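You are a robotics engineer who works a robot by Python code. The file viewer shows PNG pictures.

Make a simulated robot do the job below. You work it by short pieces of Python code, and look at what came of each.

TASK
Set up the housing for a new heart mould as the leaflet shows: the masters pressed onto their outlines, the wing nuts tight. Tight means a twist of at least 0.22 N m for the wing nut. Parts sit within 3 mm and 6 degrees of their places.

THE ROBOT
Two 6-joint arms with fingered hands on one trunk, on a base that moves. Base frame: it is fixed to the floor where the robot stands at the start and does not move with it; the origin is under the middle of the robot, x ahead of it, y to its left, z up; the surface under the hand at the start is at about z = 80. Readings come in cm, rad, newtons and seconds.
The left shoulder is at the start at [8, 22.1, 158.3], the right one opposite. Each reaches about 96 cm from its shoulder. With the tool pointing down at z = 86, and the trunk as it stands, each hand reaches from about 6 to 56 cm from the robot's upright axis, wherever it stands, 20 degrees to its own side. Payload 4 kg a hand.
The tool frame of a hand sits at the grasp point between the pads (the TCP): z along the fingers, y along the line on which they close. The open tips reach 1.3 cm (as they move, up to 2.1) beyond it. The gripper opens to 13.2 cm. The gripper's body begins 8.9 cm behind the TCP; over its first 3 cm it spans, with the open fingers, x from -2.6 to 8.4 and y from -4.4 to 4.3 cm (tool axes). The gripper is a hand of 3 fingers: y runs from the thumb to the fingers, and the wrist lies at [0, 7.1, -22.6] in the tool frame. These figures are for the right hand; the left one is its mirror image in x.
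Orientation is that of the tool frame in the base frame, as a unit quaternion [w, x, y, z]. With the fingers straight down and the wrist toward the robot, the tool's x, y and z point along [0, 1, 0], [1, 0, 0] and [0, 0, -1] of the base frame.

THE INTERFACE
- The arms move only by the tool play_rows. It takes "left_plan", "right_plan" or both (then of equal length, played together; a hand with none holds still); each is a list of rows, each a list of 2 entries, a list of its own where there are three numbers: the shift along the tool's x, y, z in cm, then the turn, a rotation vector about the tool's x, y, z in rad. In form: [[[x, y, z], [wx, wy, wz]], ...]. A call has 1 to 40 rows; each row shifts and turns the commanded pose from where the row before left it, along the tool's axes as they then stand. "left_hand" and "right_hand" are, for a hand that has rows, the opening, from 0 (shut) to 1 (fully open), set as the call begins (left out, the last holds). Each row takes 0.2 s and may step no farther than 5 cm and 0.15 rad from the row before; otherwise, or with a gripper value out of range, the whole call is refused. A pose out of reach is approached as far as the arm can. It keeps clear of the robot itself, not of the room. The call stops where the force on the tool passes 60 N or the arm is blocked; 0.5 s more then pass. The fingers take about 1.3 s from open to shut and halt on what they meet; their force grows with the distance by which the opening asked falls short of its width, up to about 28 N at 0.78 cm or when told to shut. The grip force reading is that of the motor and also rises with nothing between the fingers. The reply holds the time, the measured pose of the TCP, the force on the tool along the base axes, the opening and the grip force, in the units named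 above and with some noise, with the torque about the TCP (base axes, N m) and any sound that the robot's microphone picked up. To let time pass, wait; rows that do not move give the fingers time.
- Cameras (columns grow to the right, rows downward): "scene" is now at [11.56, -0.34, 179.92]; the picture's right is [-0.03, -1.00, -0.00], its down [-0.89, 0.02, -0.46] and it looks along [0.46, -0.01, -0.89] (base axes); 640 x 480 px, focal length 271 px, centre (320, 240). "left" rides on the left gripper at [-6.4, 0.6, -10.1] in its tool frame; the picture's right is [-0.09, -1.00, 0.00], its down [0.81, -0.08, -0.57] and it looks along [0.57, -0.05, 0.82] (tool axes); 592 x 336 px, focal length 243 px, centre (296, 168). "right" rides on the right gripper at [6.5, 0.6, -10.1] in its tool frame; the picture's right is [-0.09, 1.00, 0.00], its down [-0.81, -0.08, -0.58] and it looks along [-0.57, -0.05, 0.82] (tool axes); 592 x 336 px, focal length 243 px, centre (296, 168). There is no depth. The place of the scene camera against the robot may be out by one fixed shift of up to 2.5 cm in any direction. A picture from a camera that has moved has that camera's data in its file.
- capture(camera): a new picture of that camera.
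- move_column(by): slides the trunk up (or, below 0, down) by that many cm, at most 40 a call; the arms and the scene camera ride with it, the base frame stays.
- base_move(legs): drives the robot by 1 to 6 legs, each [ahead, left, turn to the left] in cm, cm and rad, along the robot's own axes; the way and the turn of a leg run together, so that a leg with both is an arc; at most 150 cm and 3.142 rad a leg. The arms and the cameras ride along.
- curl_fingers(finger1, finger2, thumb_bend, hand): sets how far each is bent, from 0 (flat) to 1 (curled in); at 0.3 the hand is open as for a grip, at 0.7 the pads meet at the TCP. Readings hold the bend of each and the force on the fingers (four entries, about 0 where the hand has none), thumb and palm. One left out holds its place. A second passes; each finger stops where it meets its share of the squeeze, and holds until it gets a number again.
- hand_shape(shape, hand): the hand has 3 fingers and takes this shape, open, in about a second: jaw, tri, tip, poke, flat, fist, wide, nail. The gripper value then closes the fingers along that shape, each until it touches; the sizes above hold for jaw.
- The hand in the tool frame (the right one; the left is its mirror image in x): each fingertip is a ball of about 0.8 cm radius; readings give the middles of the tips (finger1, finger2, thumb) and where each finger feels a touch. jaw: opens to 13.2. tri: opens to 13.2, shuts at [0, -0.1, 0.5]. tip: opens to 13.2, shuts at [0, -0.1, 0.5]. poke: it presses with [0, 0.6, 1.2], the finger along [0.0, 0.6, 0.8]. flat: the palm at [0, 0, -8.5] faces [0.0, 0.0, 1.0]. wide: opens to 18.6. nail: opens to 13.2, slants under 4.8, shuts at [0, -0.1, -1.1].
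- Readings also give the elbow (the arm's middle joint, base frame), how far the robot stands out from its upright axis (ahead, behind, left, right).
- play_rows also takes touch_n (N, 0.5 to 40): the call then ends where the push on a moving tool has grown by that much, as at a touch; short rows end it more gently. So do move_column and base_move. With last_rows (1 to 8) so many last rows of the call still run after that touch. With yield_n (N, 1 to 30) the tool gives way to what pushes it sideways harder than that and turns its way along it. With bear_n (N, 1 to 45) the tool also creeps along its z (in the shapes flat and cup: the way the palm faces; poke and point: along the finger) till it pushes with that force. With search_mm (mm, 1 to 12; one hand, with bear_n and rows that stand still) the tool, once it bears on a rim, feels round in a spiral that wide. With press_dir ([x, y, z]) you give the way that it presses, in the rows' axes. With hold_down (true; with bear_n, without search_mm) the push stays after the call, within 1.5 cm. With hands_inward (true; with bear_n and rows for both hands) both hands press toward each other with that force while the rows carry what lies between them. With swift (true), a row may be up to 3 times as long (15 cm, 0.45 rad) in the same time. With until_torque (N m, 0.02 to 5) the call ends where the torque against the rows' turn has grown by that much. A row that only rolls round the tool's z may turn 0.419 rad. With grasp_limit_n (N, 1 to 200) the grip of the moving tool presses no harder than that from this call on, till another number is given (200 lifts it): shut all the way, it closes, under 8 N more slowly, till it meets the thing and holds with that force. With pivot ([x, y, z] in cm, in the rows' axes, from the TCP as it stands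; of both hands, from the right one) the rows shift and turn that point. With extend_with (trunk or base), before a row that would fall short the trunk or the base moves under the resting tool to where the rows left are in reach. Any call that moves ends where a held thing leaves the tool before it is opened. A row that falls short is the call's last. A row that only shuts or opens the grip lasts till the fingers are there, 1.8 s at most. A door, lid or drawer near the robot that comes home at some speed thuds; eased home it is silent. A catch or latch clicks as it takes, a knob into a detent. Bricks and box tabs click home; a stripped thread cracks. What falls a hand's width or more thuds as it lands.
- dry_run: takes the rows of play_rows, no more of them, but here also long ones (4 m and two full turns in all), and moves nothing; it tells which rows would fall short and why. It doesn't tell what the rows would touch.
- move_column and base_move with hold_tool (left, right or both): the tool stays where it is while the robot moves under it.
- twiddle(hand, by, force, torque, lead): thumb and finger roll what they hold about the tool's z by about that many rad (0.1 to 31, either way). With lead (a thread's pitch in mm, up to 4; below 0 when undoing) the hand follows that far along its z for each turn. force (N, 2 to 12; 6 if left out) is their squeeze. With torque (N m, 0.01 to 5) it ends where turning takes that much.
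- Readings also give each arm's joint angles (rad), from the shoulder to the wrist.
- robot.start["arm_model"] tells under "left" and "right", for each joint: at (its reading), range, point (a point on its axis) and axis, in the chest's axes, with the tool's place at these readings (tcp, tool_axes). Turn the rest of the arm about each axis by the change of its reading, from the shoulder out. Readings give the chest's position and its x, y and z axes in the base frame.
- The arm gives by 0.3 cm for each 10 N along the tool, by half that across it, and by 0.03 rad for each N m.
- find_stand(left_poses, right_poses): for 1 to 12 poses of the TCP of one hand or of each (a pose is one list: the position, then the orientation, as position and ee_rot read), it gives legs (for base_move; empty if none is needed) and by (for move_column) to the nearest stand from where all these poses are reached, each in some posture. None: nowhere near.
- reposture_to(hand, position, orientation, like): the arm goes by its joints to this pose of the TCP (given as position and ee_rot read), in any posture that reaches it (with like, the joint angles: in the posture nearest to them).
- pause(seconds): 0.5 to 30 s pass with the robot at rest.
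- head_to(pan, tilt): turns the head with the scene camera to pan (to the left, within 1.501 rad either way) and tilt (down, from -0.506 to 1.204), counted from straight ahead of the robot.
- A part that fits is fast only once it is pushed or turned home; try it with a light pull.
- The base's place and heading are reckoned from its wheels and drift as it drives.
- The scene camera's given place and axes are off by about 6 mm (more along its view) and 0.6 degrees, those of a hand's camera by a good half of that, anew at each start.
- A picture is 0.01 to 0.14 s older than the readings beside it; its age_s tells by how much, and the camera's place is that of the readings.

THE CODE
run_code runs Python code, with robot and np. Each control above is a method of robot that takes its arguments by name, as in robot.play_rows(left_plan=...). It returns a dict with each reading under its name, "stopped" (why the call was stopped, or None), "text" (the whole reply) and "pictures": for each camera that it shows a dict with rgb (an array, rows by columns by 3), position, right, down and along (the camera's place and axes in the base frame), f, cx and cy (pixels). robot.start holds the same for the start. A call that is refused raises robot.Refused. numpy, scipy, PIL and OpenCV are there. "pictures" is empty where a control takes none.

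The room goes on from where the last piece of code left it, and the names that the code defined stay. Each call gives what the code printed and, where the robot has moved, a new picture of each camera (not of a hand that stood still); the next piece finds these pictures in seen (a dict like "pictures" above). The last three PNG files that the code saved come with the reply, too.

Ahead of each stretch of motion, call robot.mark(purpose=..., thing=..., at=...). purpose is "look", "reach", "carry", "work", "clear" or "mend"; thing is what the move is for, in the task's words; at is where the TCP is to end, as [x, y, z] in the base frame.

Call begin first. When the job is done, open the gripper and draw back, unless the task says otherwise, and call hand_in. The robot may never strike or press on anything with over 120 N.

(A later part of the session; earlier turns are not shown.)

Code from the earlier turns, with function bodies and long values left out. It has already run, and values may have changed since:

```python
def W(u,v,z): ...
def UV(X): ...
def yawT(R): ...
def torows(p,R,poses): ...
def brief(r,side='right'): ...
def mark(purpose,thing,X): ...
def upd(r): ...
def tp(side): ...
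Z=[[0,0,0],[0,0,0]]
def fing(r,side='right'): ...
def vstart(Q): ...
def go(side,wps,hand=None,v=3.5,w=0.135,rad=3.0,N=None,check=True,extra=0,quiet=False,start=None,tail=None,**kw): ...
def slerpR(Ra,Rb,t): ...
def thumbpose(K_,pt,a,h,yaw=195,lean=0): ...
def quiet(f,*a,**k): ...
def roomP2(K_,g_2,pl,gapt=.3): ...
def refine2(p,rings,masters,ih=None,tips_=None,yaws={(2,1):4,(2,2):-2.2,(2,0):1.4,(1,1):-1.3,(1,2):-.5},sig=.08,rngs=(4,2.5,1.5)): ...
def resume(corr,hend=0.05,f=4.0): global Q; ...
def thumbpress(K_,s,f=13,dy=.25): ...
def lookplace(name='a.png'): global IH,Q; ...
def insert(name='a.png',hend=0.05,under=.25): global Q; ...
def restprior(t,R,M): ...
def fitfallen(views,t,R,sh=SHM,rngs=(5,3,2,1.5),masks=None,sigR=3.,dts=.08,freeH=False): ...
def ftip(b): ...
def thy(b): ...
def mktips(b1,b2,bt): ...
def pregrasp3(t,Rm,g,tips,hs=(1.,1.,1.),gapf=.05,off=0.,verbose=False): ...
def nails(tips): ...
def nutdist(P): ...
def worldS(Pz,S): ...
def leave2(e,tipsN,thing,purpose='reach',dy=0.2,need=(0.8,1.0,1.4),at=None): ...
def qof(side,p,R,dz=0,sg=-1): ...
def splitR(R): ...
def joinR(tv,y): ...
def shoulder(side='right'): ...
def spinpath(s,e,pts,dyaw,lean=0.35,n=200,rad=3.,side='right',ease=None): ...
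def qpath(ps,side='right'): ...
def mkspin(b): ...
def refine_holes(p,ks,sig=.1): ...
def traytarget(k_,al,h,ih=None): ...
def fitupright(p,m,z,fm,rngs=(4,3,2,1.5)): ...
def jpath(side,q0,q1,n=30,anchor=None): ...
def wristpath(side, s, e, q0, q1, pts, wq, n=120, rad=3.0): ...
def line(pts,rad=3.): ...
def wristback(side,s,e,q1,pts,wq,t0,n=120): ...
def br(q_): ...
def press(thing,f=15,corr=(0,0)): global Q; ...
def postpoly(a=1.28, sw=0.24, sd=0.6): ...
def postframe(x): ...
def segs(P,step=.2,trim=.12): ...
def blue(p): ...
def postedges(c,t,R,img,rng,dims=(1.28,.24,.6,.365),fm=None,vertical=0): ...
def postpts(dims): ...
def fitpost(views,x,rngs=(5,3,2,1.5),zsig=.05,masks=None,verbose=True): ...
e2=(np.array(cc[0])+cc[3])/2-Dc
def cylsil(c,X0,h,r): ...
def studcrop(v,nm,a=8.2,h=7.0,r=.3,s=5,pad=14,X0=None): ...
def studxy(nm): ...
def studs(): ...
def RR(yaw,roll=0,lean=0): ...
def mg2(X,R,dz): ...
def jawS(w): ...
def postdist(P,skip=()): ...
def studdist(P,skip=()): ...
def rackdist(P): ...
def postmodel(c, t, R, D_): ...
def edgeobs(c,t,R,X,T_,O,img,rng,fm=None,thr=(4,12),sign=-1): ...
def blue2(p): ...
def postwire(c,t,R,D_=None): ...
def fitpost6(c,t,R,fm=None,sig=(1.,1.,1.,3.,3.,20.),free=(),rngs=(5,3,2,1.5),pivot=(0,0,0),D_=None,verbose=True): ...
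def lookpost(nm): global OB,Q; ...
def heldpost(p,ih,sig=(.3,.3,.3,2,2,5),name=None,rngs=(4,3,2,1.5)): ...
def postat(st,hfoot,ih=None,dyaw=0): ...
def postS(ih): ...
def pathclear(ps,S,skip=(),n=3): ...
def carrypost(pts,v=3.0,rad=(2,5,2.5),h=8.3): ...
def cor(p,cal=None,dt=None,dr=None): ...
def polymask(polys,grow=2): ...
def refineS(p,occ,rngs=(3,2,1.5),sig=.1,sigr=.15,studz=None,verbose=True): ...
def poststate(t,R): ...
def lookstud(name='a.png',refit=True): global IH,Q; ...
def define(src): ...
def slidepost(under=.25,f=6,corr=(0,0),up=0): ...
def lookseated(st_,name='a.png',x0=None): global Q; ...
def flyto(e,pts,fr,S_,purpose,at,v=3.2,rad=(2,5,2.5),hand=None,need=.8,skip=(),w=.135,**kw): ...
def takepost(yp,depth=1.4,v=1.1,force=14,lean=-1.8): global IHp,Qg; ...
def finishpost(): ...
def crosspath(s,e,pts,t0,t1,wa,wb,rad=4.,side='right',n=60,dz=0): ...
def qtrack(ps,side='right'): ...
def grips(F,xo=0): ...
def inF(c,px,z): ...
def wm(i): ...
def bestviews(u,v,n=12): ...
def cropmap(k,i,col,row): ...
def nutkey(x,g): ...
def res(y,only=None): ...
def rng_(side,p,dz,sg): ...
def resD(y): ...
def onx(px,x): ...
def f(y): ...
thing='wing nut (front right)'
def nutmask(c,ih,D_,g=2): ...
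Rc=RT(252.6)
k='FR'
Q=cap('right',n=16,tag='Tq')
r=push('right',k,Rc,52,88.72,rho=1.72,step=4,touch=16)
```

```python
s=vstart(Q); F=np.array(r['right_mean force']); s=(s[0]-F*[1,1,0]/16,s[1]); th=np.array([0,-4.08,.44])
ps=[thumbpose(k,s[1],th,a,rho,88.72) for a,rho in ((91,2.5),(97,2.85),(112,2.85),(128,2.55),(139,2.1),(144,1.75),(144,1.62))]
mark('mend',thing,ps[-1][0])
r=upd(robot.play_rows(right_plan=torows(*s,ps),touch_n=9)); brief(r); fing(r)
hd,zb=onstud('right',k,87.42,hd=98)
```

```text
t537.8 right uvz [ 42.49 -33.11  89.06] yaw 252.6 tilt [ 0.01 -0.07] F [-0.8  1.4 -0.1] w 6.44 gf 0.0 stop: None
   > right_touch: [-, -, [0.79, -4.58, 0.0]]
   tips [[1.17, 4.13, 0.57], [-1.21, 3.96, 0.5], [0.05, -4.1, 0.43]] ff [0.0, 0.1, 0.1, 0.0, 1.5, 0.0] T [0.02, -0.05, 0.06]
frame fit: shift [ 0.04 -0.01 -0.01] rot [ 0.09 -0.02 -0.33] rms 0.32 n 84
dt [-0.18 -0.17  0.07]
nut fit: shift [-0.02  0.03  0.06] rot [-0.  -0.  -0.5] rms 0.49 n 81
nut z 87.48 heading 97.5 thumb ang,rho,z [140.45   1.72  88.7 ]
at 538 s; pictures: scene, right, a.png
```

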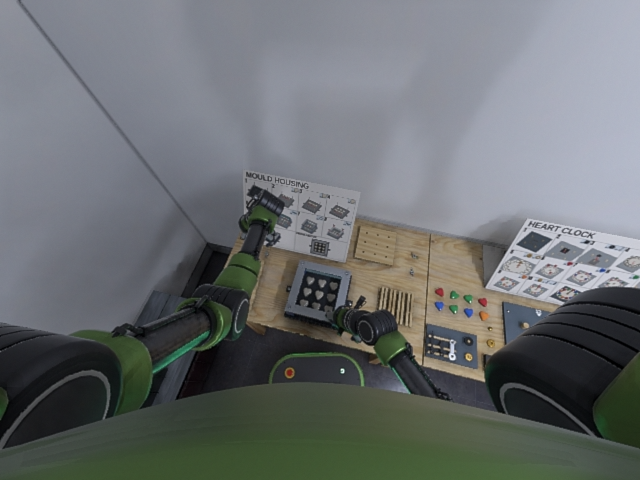

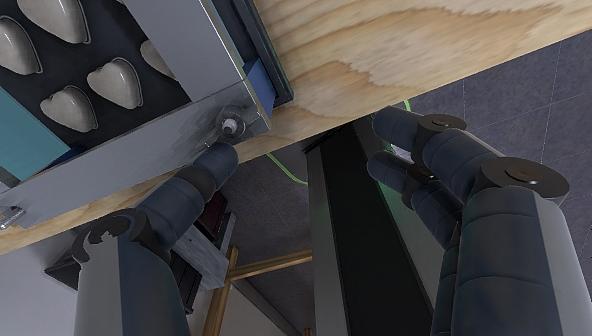

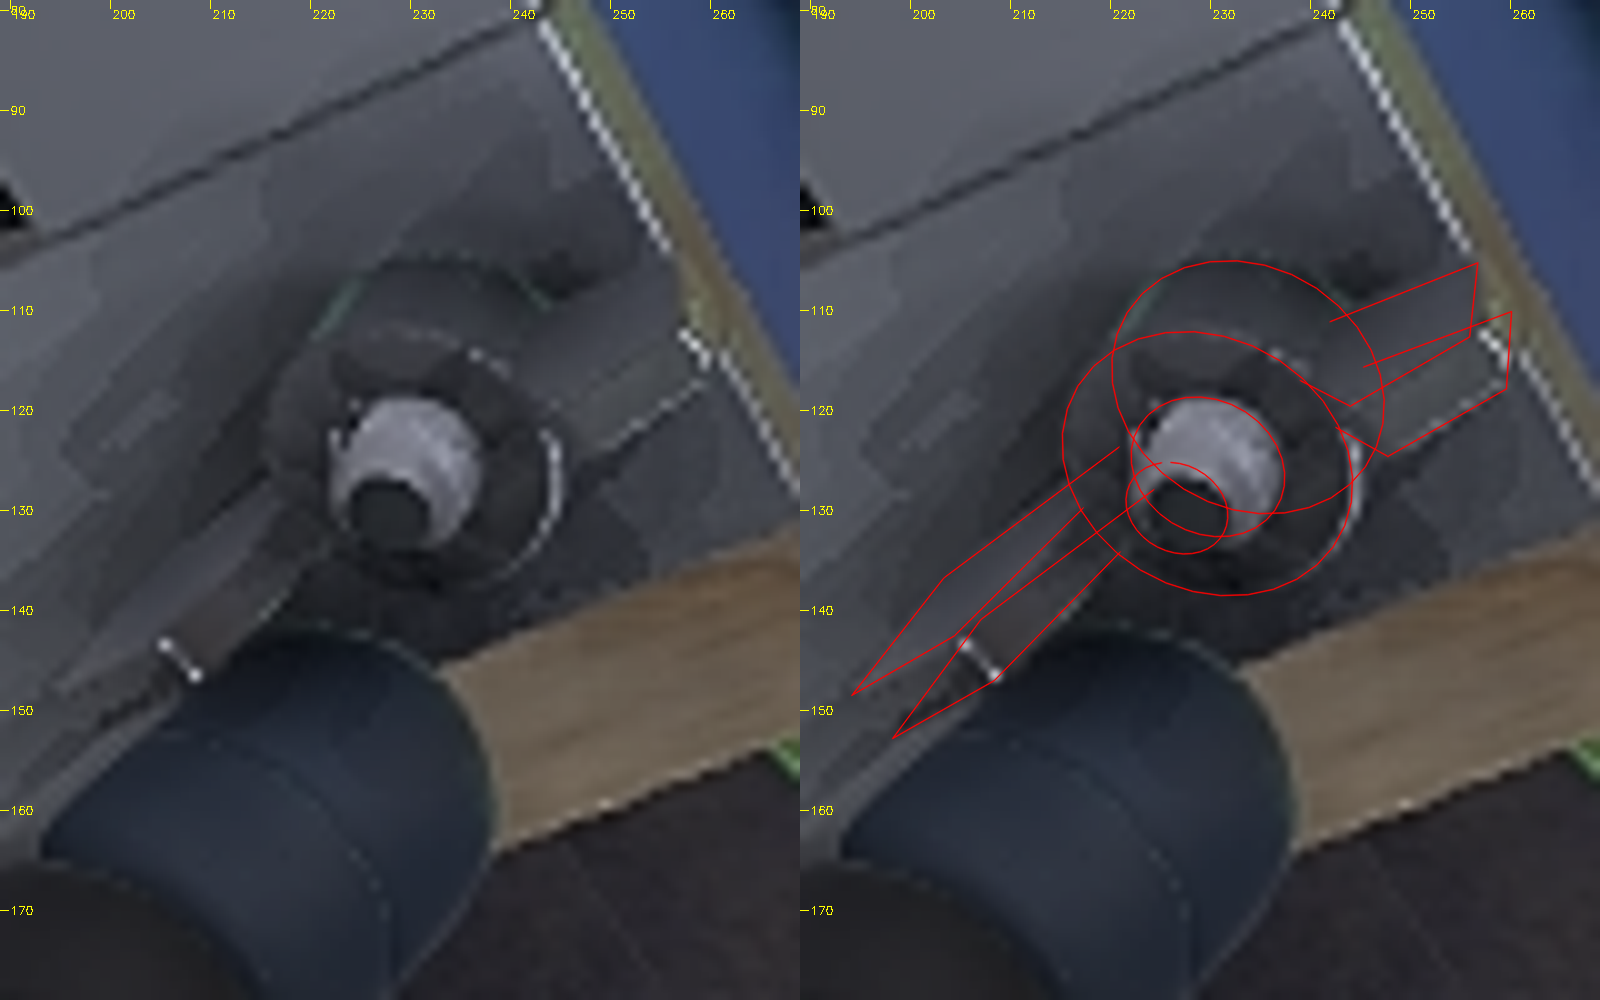

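```python
define('''
def e2(a): a=np.radians(a); return W(np.cos(a),np.sin(a),0)
def tighten(side,k,s,hs,leads,z=88.72,r0=1.25,off=1.08,touch=26):
    th=np.array([0,-4.1,.44]); c_=studtop(k)*[1,1,0]+[0,0,z]; ps=[(c_+r0*e2(h)+(off-l)*e2(h+90)-s[1]@th,s[1]) for h,l in zip(hs,leads)]
    r=upd(robot.play_rows(**{side+'_plan':torows(*s,ps)+[Z]*4},touch_n=touch)); brief(r,side); fing(r,side); return r,ps[-1]
''')
s=vstart(Q); s=(s[0]-np.array(r['right_contact_force'])*[1,1,0]/25,s[1])
hs=np.r_[[97.5]*3,np.linspace(92,60,7)]; leads=np.r_[.2,.45,.7,np.linspace(.78,1.05,7)]
mark('work',thing,s[0])
r,CMD=tighten('right',k,s,hs,leads)
hd,zb=onstud('right',k,87.45,hd=None); twist('right',k,r); print('lead',UV(CMD[0]-vstart(Q)[0]).round(2))
```

```text
t541.0 right uvz [ 43.43 -32.99  89.12] yaw 254.0 tilt [-0.6  -0.11] F [-20.3   1.    1.5] w 6.54 gf 0.0 stop: None
   > left_mean force: [0.23, -0.13, 0.17]
   > right_mean force: [-19.77, -4.48, 2.37]
   > right_touch: [-, -, [0.65, -4.23, 0.26]]
   tips [[1.17, 4.13, 0.57], [-1.21, 3.96, 0.5], [0.06, -4.28, 0.4]] ff [0.0, 0.0, 0.1, 0.0, 19.2, 0.1] T [0.03, 0.05, 0.79]
frame fit: shift [-0.1   0.11  0.  ] rot [ 0.17 -0.08 -0.32] rms 0.36 n 105
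dt [-0.09 -0.27  0.06]
nut fit: shift [-0.03  0.03  0.  ] rot [-0.  -0.   0.9] rms 0.57 n 68
nut z 87.45 heading 70.9 thumb ang,rho,z [104.57   1.36  88.76]
F [-20.3   0.6   2.4] contact r 1.12 ang 79 z 88.90 twist 0.225 (ball 0.264)
lead [ 0.95 -0.03 -0.02]
at 541 s; pictures: scene, right, a.png
```

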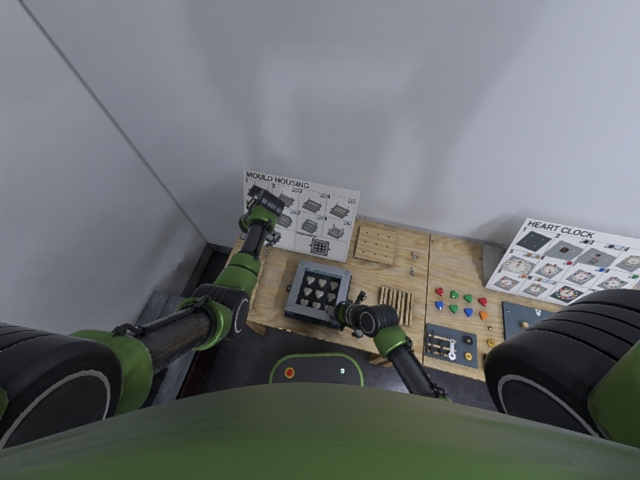

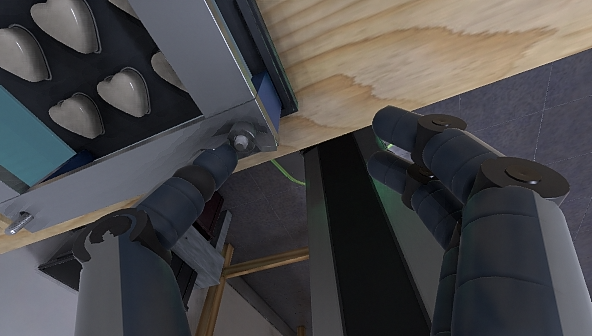

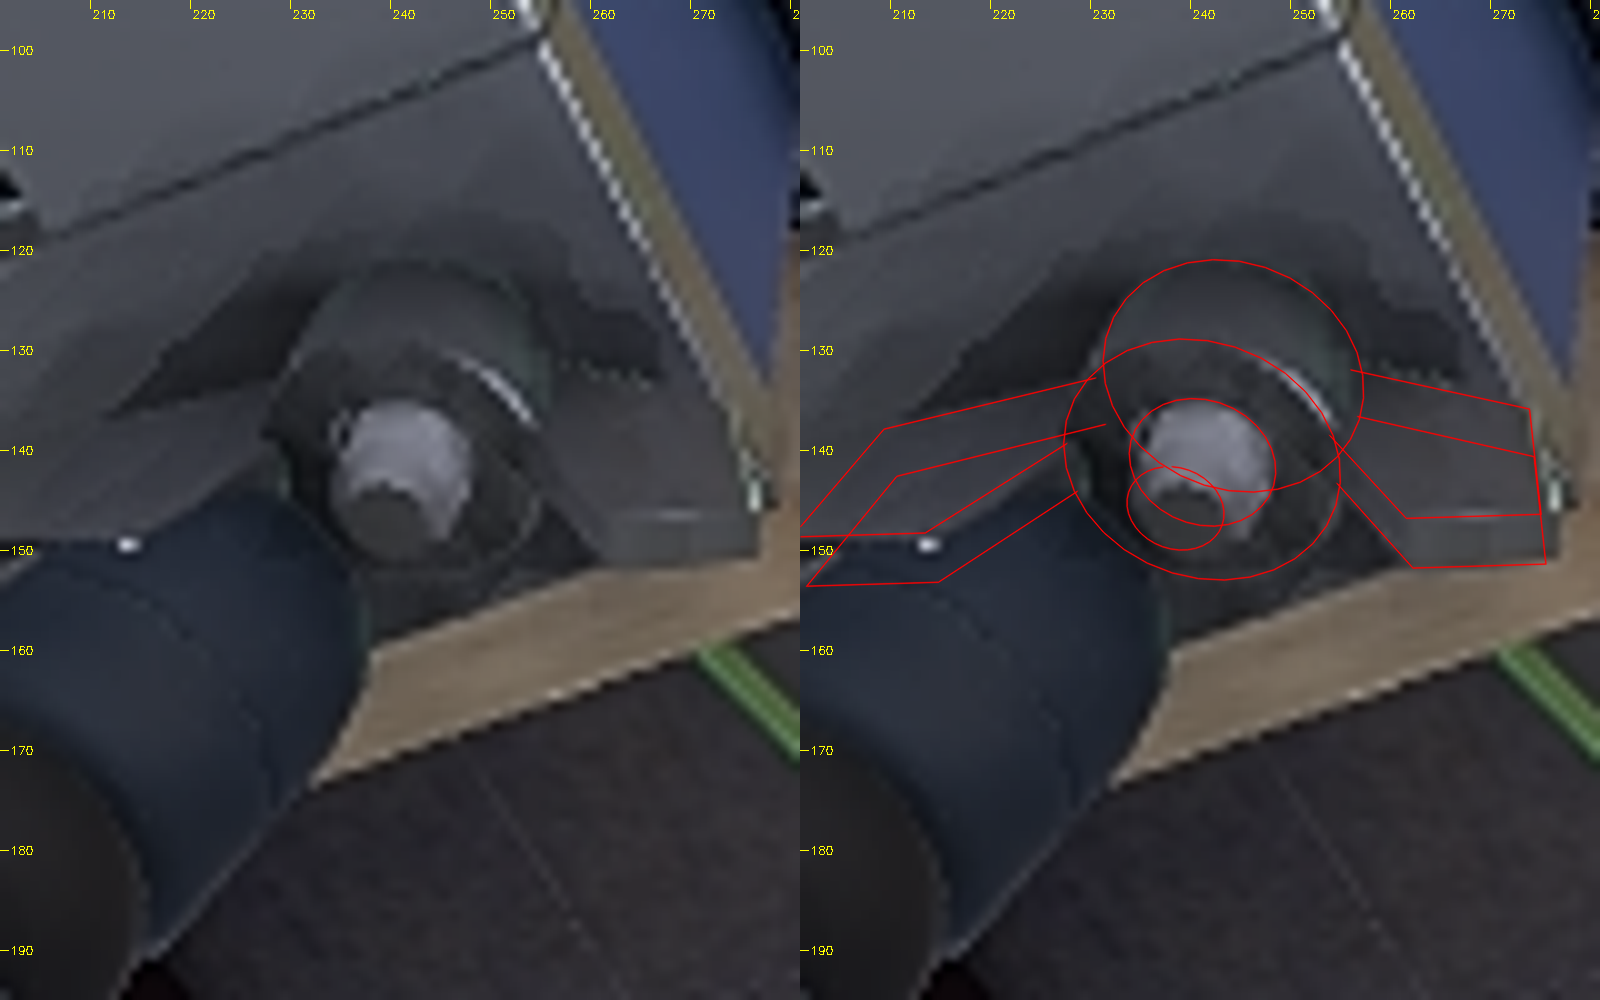

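```python
define('''
def twist2(side,k,r,n=12):
    c_=cor(Q); Fs=[];Ts=[]
    for _ in range(n):
        q=robot.capture(camera=side)
        if side+'_wrist_torque' not in q: break
        Fs.append(q[side+'_contact_force']); Ts.append(q[side+'_wrist_torque'])
    if not Fs: Fs=[r[side+'_contact_force']]; Ts=[r[side+'_wrist_torque']]
    F=np.mean(Fs,0); T=np.mean(Ts,0); d_=c_['t']-studtop(k); t=T[2]+(d_[0]*F[1]-d_[1]*F[0])/100
    print('wrist twist %.3f'%t,'n',len(Fs),'sd',np.std(Ts,0).round(3),np.std(Fs,0).round(2),'F',UV(F).round(1)); return t
''')
twist2('right',k,r)
hs=np.linspace(67,45,7); th=np.array([0,-4.1,.44]); c_=studtop(k)*[1,1,0]+[0,0,88.72]
ps=[(c_+r_*e2(h)+t_*e2(h+90)-CMD[1]@th,CMD[1]) for h,r_,t_ in zip(hs,np.interp(np.arange(7),[0,2,6],[1.4,1.65,1.72]),np.linspace(-.26,-.54,7))]
r=upd(robot.play_rows(right_plan=torows(*CMD,ps)+[Z]*4,touch_n=24)); brief(r); fing(r); CMD=ps[-1]
hd,zb=onstud('right',k,87.45,hd=None); twist('right',k,r); twist2('right',k,r); print('lead',UV(CMD[0]-vstart(Q)[0]).round(2))
```

```text
wrist twist 0.209 n 1 sd [0. 0. 0.] [0. 0. 0.] F [-20.3   1.    1.5]
t543.4 right uvz [ 45.58 -33.33  89.17] yaw 252.2 tilt [ 0.16 -0.15] F [ 4.1  0.1 -0.1] w 6.37 gf 0.1 stop: None
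   > left_mean force: [0.03, -0.09, 0.0]
   > right_mean force: [1.98, 2.0, -0.69]
   > right_touch: [-, -, [-0.69, -4.1, -0.03]]
   tips [[1.17, 4.13, 0.57], [-1.21, 3.96, 0.5], [0.01, -4.05, 0.35]] ff [0.0, 0.0, 0.0, 0.1, 3.5, 0.0] T [0.0, -0.03, -0.14]
frame fit: shift [-0.07 -0.11 -0.  ] rot [ 0.16  0.05 -0.47] rms 0.31 n 105
dt [-0.04 -0.16  0.06]
nut fit: shift [-0.01 -0.04  0.01] rot [ 0.   0.  -0.9] rms 0.60 n 76
nut z 87.46 heading -15.9 thumb ang,rho,z [24.3   2.04 88.87]
F [ 2.4  1.4 -0.7] contact r 1.64 ang 42 z 89.25 twist -0.009 (ball 0.006)
wrist twist -0.017 n 1 sd [0. 0. 0.] [0. 0. 0.] F [ 4.1  0.1 -0.1]
lead [-0.25 -0.07 -0.06]
at 543 s; pictures: scene, right, a.png
```

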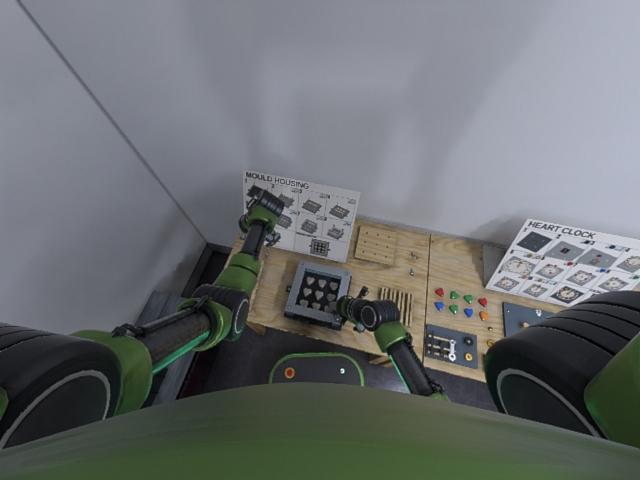

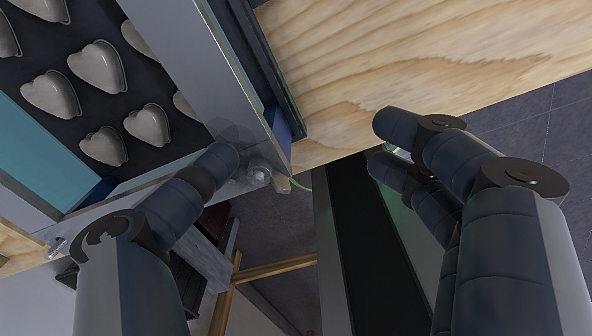

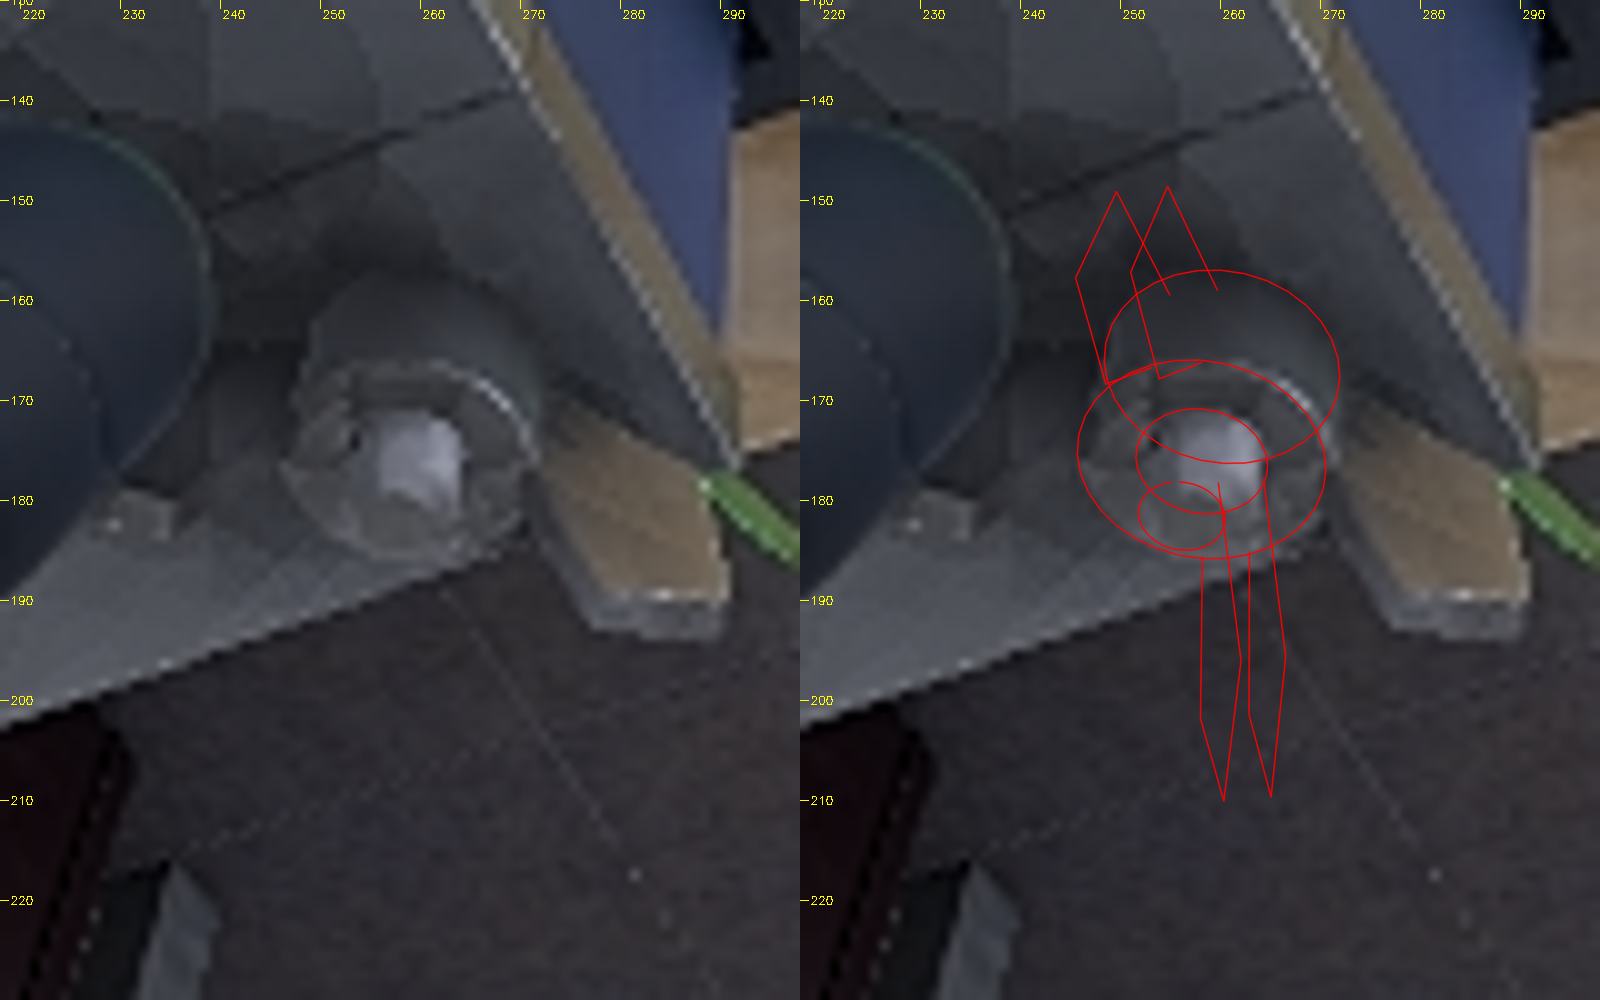

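```python
hd,zb=onstud('right',k,87.45,hd=52,new=False,name='b.png')
define('''
def spanpose(side,k,hd,yaw0,z,slack=20,beta=-38):
    y=hd-90+beta+slack; y+=180*np.round((yaw0-y)/180); R=RT(y); c_=studtop(k)*[1,1,0]+[0,0,z]
    return c_-R@np.array([-.6,-.03,.43]),R
''')
e=spanpose('right',k,hd,300,90.6); s=CMD; print(yawT(e[1])%360)
wps=[(s[0]+W(.3,0,.7),s[1]),(s[0]+W(.2,.3,2.0),slerpR(s[1],e[1],.2)),e]
mark('reach',thing,spanpose('right',k,hd,300,88.75)[0])
r=go('right',wps,start=s,hand=.125,v=1.0,w=.135,rad=[.3,1.0]); fing(r)
hd,zb=onstud('right',k,87.45,hd=hd)
```

```text
frame fit: shift [-0.02 -0.01 -0.  ] rot [ 0.15  0.04 -0.46] rms 0.32 n 102
dt [-0.04 -0.16  0.05]
nut fit: shift [-0.08  0.01  0.05] rot [ 0.  -0.   1.5] rms 0.57 n 76
nut z 87.50 heading 53.5 thumb ang,rho,z [24.42  2.04 88.86]
305.4985788155057
t545.8 right uvz [ 45.68 -29.86  91.03] yaw 305.4 tilt [ 0.19 -0.08] F [0.4 0.2 0.3] w 1.64 gf 0.1 stop: None
   tips [[1.13, 1.63, 0.48], [-1.24, 1.53, 0.53], [-0.04, -1.79, 0.3]] ff [0.0, 0.0, 0.0, 0.0, 0.1, 0.0] T [0.05, -0.01, -0.03]
frame fit: shift [ 0.04  0.06 -0.01] rot [-0.01  0.01 -0.17] rms 0.26 n 68
dt [-0.08 -0.23  0.06]
nut fit: shift [-0.05 -0.03  0.06] rot [-0.  -0.  -1.3] rms 0.49 n 84
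nut z 87.51 heading 52.2 thumb ang,rho,z [101.71   1.86  90.78]
at 546 s; pictures: scene, right, b.png, a.png
```

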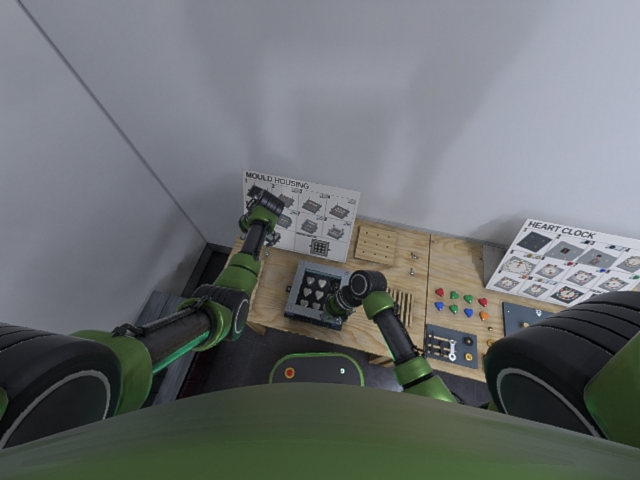

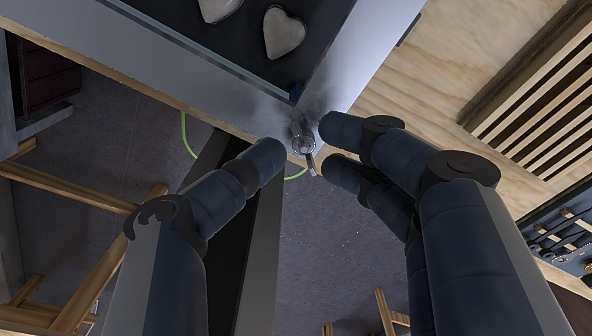

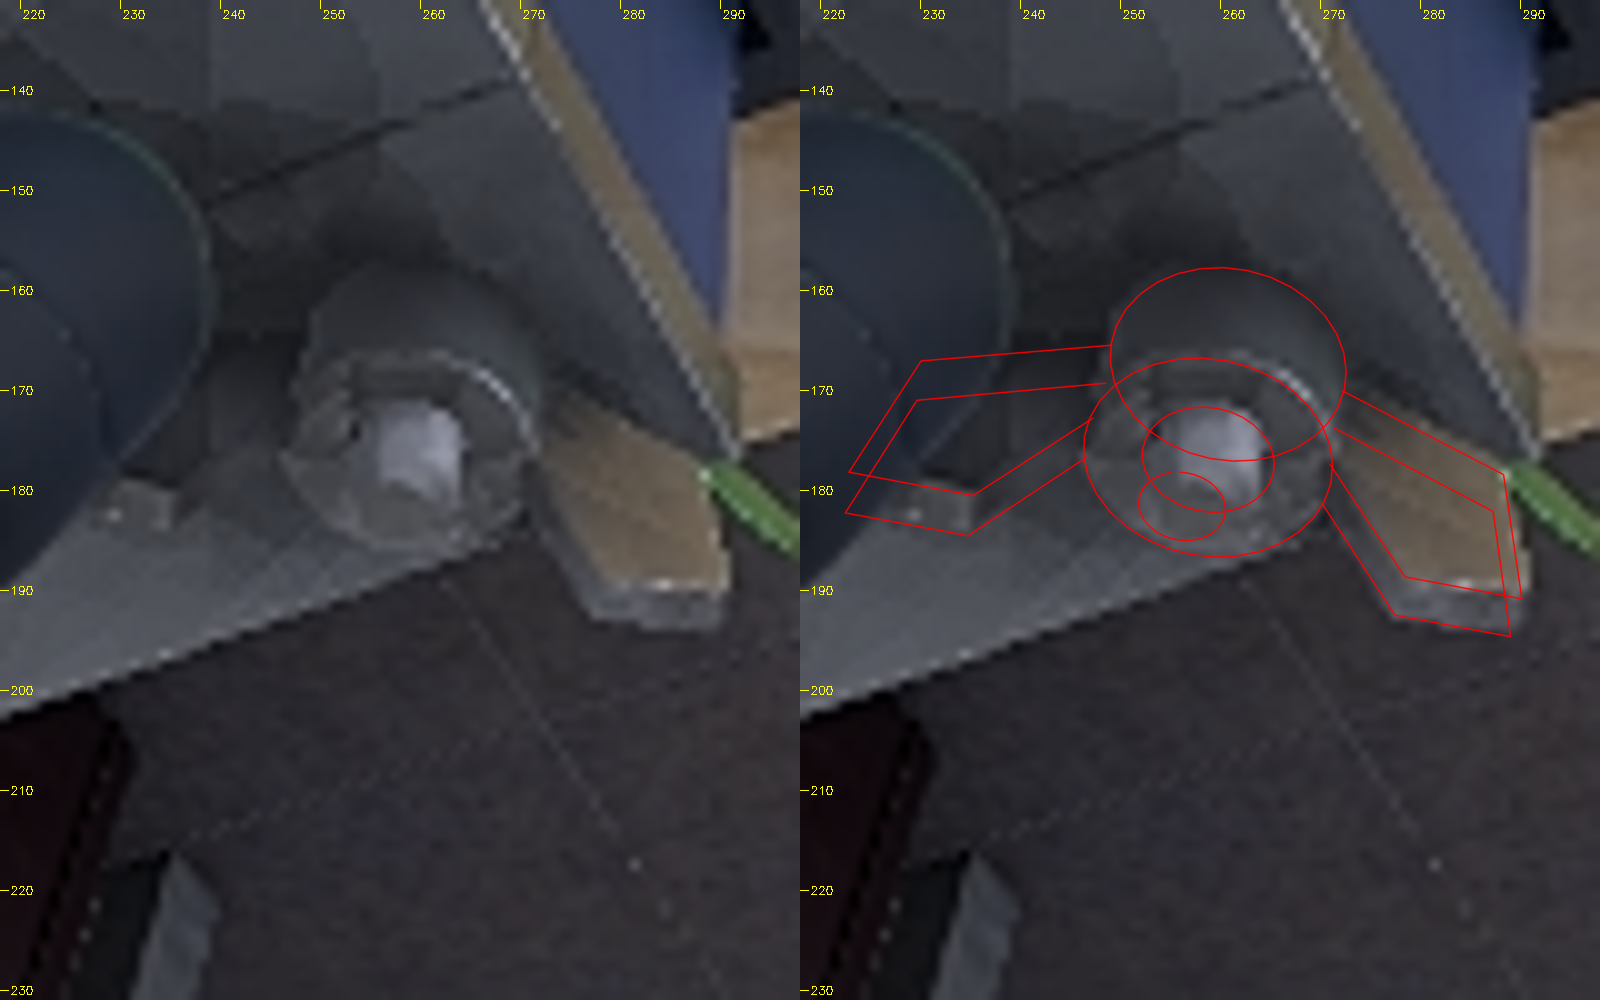

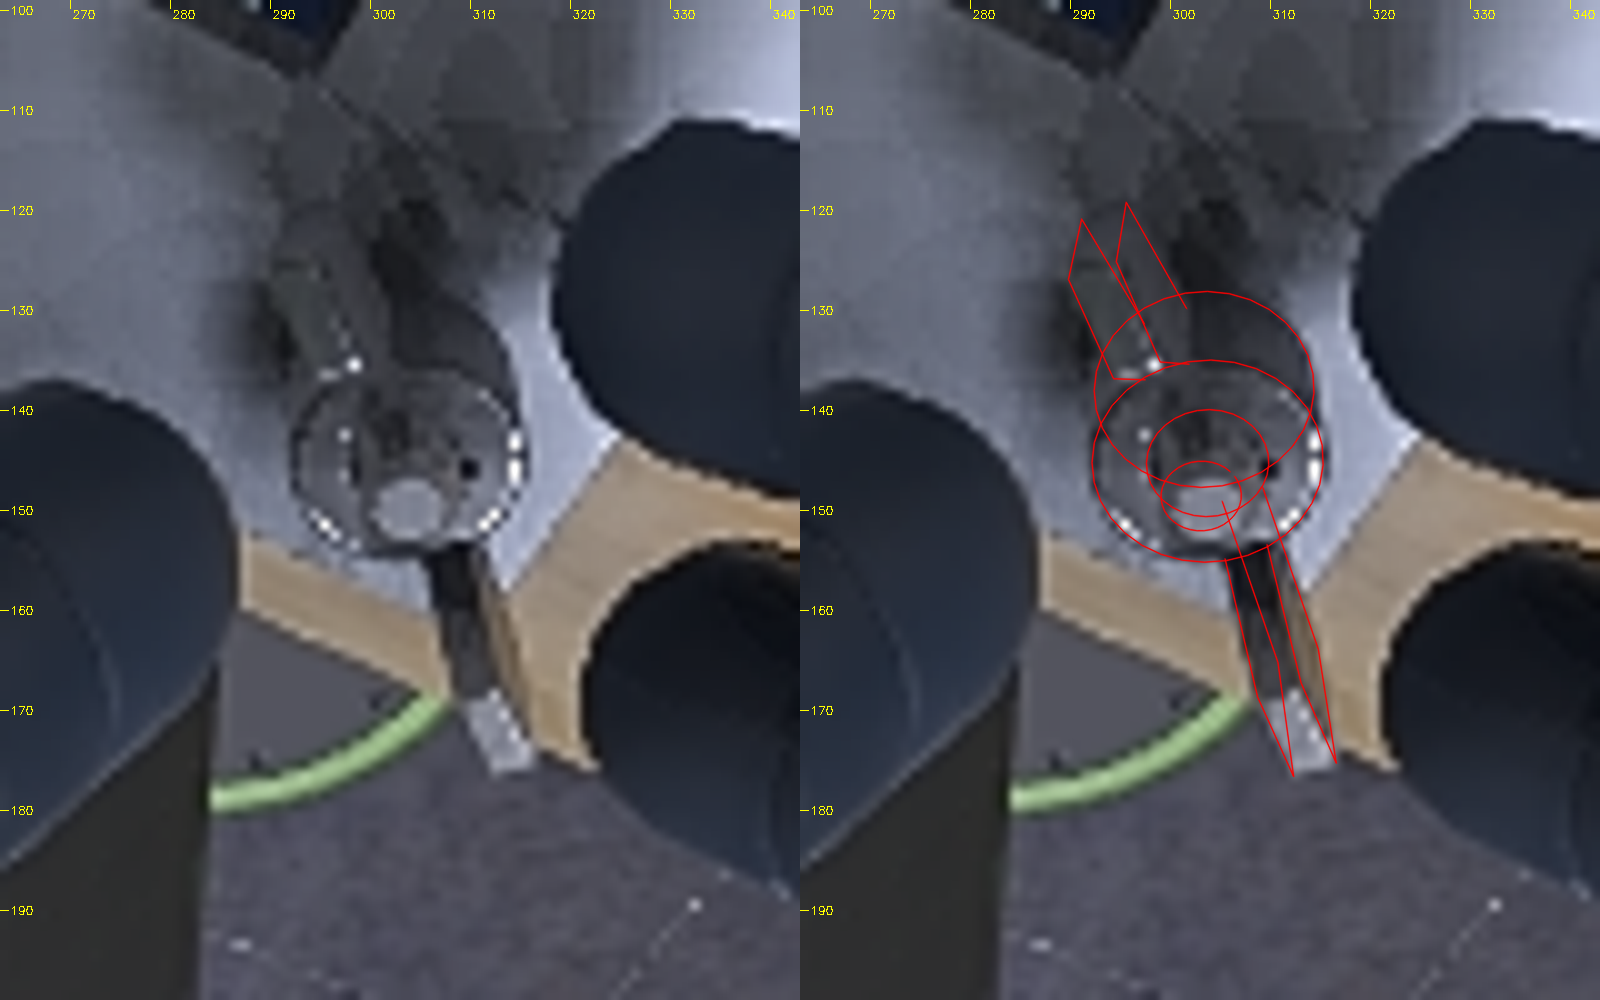

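```python
s=vstart(Q); ps=[spanpose('right',k,hd,300,z_) for z_ in (90.3,89.8,89.35,89.0,88.8,88.72)]
r=upd(robot.play_rows(right_plan=torows(*s,ps),touch_n=4)); brief(r); fing(r)
if r['stopped'] is None:
    hd,zb=onstud('right',k,87.45,hd=hd,name='b.png'); s=vstart(Q); e=spanpose('right',k,hd,300,88.72); print('err',UV(s[0]-e[0]).round(2))
    ps=[spanpose('right',k,hd-a,300-a,88.72) for a in np.r_[5,11,17,np.arange(21,62,4)]]; rows=torows(*s,ps); print(robot.dry_run(right_plan=rows)['text'],yawT(ps[-1][1])%360)
```

```text
t547.4 right uvz [ 45.44 -29.97  89.06] yaw 304.1 tilt [-0.05  0.38] F [ 0.   0.1 -0.2] w 1.64 gf 0.1 stop: None
   tips [[1.13, 1.63, 0.48], [-1.24, 1.53, 0.53], [-0.04, -1.79, 0.3]] ff [0.0, 0.0, 0.0, 0.1, 0.1, 0.1] T [0.01, 0.0, -0.01]
frame fit: shift [-0.02 -0.07 -0.01] rot [-0.06  0.02 -0.22] rms 0.28 n 63
dt [-0.06 -0.16  0.06]
nut fit: shift [-0.06 -0.01  0.07] rot [-0.  -0.  -0.2] rms 0.51 n 81
nut z 87.52 heading 52.0 thumb ang,rho,z [107.52   1.9   88.84]
err [-0.05  0.04 -0.02]
every row is in reach
right fingertips at the last pose, as now bent (base frame): [[52.5, -20.0, 88.6], [50.2, -19.5, 88.6], [52.1, -16.5, 88.6]] 243.03824975448697
at 547 s; pictures: scene, right, b.png
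```

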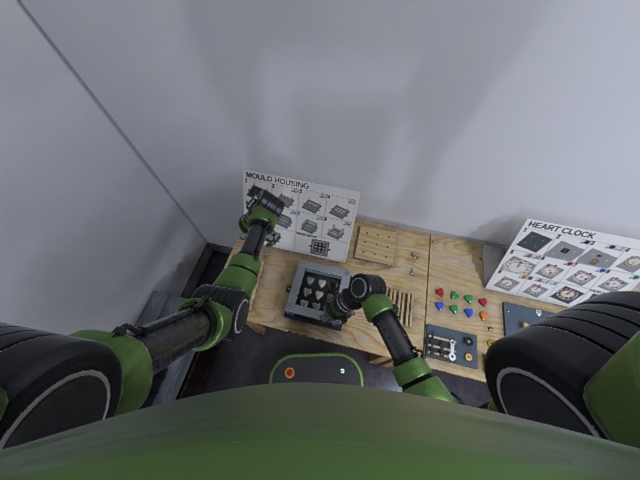

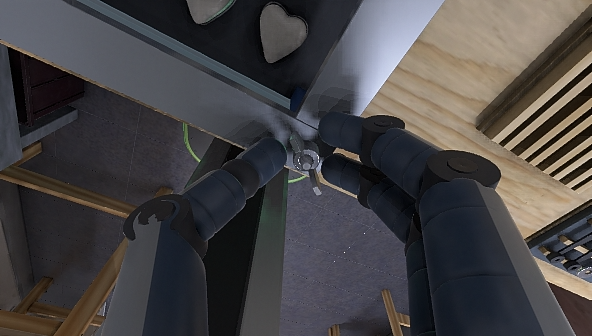

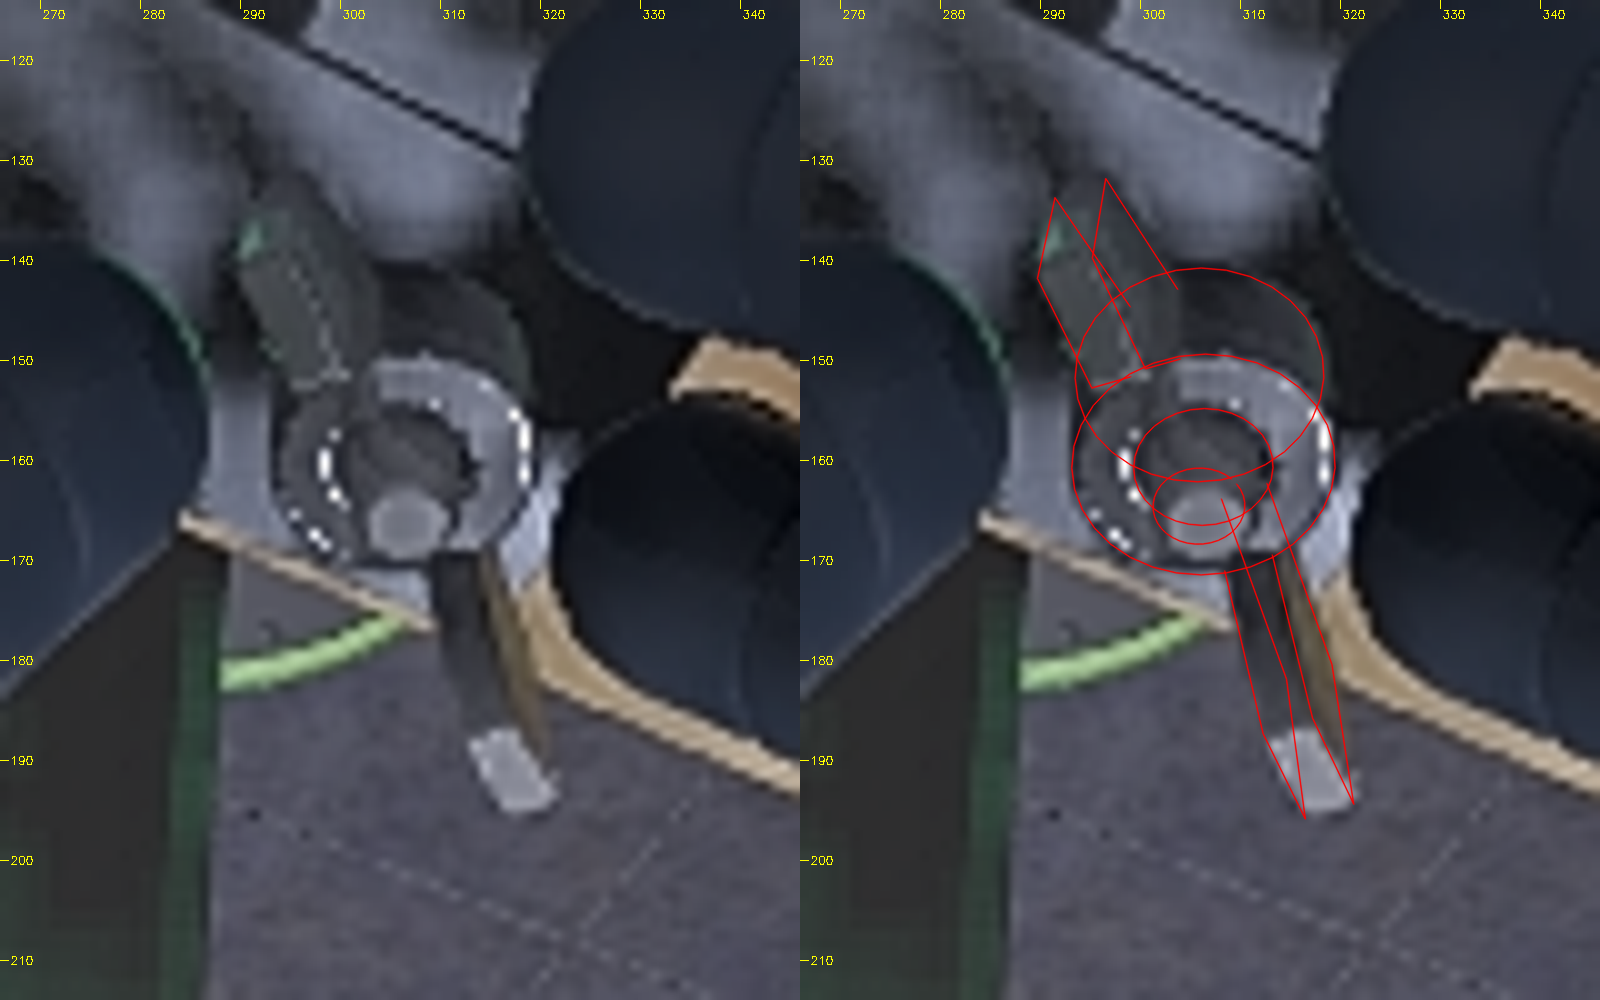

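```python
PV=np.array([-.6,-.03,.43]); sh=lambda p_: (p_[0]+p_[1]@PV,p_[1])
rows=torows(*sh(s),[sh(p_) for p_ in ps])
mark('work',thing,ps[-1][0])
r=upd(robot.play_rows(right_plan=rows+[Z]*3,right_hand=.06,pivot=[float(x) for x in PV],until_torque=.33)); brief(r); fing(r)
hd,zb=onstud('right',k,87.45,hd=yawT(tp('right')[1])+90+38-360); twist2('right',k,r)
```

```text
t550.7 right uvz [ 45.49 -30.29  89.02] yaw 266.7 tilt [-0.5  -0.15] F [-0.6  1.1 -0.4] w 1.14 gf 11.0 stop: stopped in row 10 (right hand): the torque grew by the amount asked; the commanded pose is now the measured one
   > right_touch: [-, [-1.48, 0.99, 0.51], [0.46, -0.71, 0.32]]
   > stopped in row 10 (right hand): the torque grew by the amount asked; the commanded pose is now the measured one
   tips [[1.27, 0.49, 0.16], [-1.18, 1.36, 0.44], [-0.01, -1.15, 0.35]] ff [0.1, 8.2, 0.1, 0.1, 10.5, 0.1] T [0.04, -0.01, 0.18]
frame fit: shift [-0.02  0.   -0.01] rot [-0.03 -0.03 -0.4 ] rms 0.32 n 95
dt [-0.04 -0.17  0.07]
nut fit: shift [-0.05  0.    0.01] rot [-0.  -0.  -1.9] rms 0.51 n 37
nut z 87.46 heading 32.8 thumb ang,rho,z [63.45  1.31 88.73]
wrist twist 0.186 n 1 sd [0. 0. 0.] [0. 0. 0.] F [-0.6  1.1 -0.4]
at 551 s; pictures: scene, right, a.png
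```

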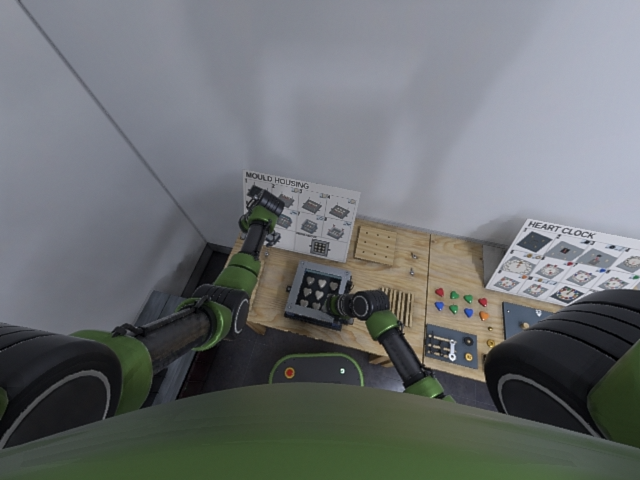

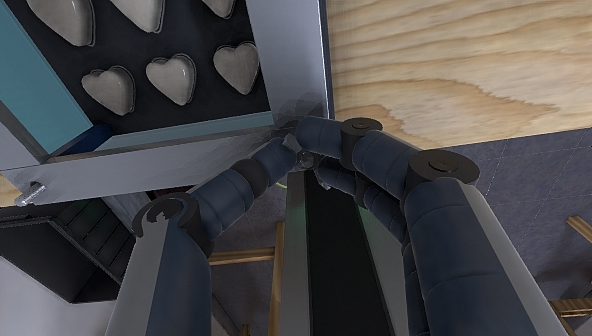

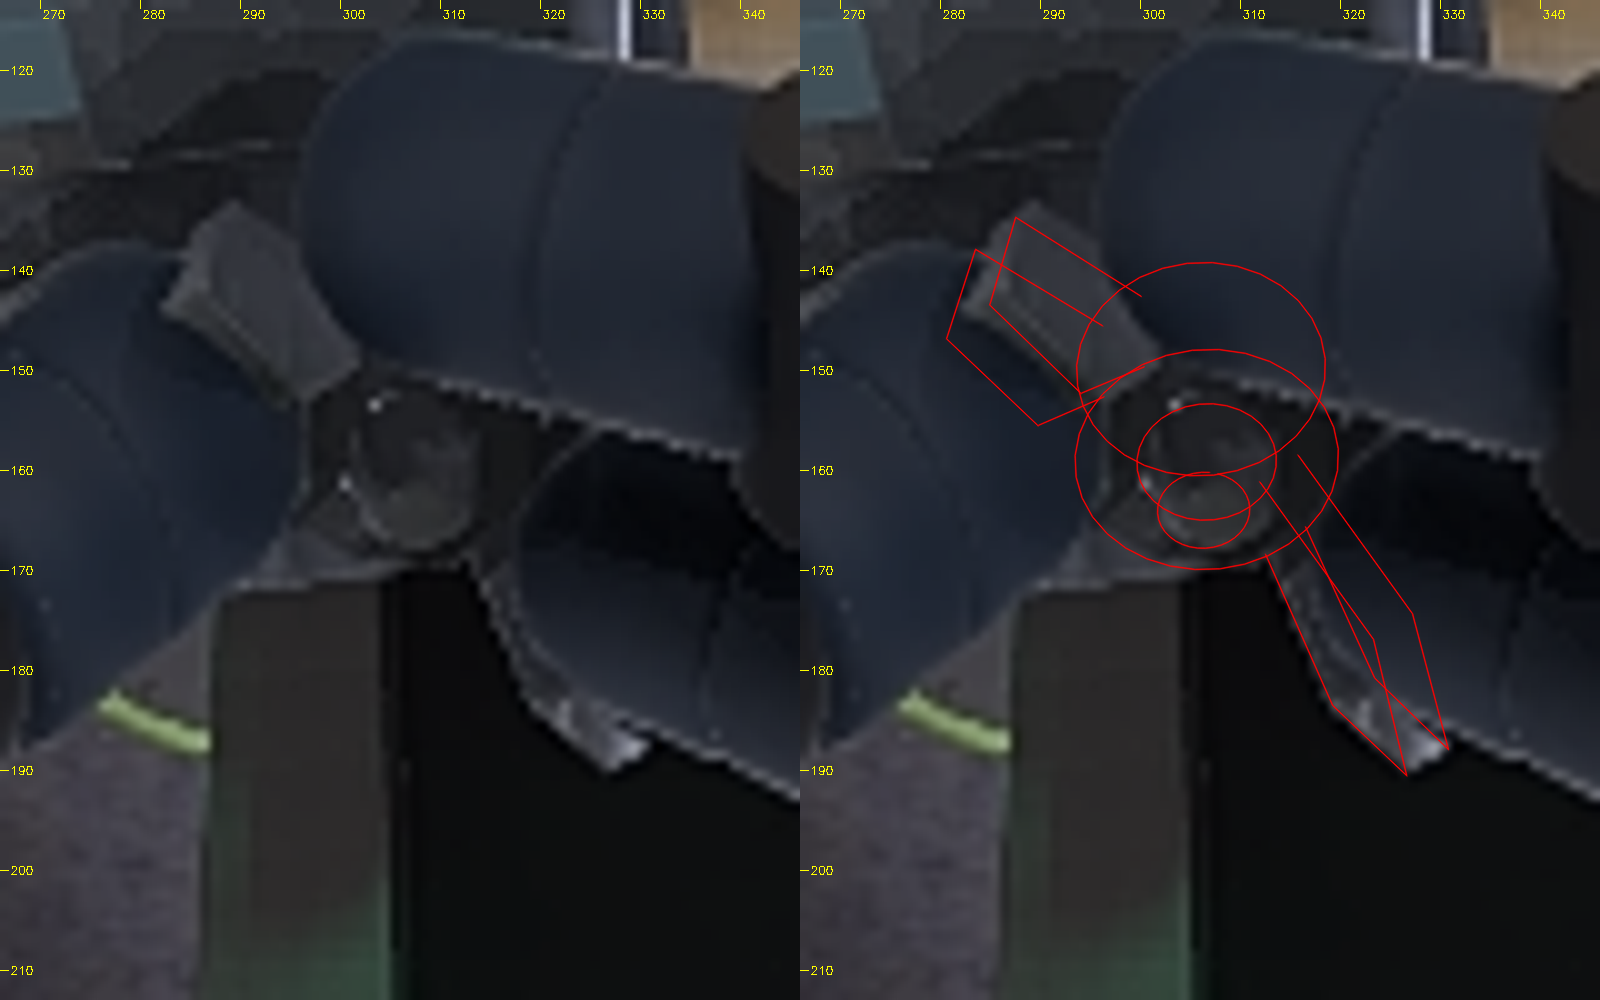

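```python
s=vstart(Q); ps=turnposes(s,studtop(k),-15,0,5); rows=torows(*sh(s),[sh(p_) for p_ in ps])
r=upd(robot.play_rows(right_plan=rows+[Z]*3,pivot=[float(x) for x in PV],until_torque=.22)); brief(r); fing(r)
hd,zb=onstud('right',k,87.45,hd=yawT(tp('right')[1])+90+38-360); twist2('right',k,r)
```

```text
t554.5 right uvz [ 45.51 -30.42  89.15] yaw 251.8 tilt [-0.47  0.13] F [ 3.3 -0.3  1.2] w 0.99 gf 8.2 stop: None
   > left_mean force: [-0.14, 0.01, -0.18]
   > right_mean force: [2.6, 1.08, 1.25]
   > right_touch: [-, [-1.51, 1.23, 0.57], [0.44, -0.93, 0.45]]
   tips [[1.25, 0.58, 0.35], [-1.25, 1.5, 0.53], [-0.06, -1.31, 0.39]] ff [0.0, 13.2, 0.1, 0.0, 11.8, 0.0] T [0.02, -0.03, 0.36]
frame fit: shift [ 0.02 -0.01  0.01] rot [ 0.16 -0.11 -0.43] rms 0.32 n 98
dt [-0.07 -0.16  0.07]
nut fit: shift [-0.07  0.03  0.06] rot [ 0.   0.  -5.5] rms 0.60 n 41
nut z 87.51 heading 14.3 thumb ang,rho,z [52.93  1.45 88.82]
wrist twist 0.362 n 1 sd [0. 0. 0.] [0. 0. 0.] F [ 3.3 -0.3  1.2]
at 554 s; pictures: scene, right, a.png
```

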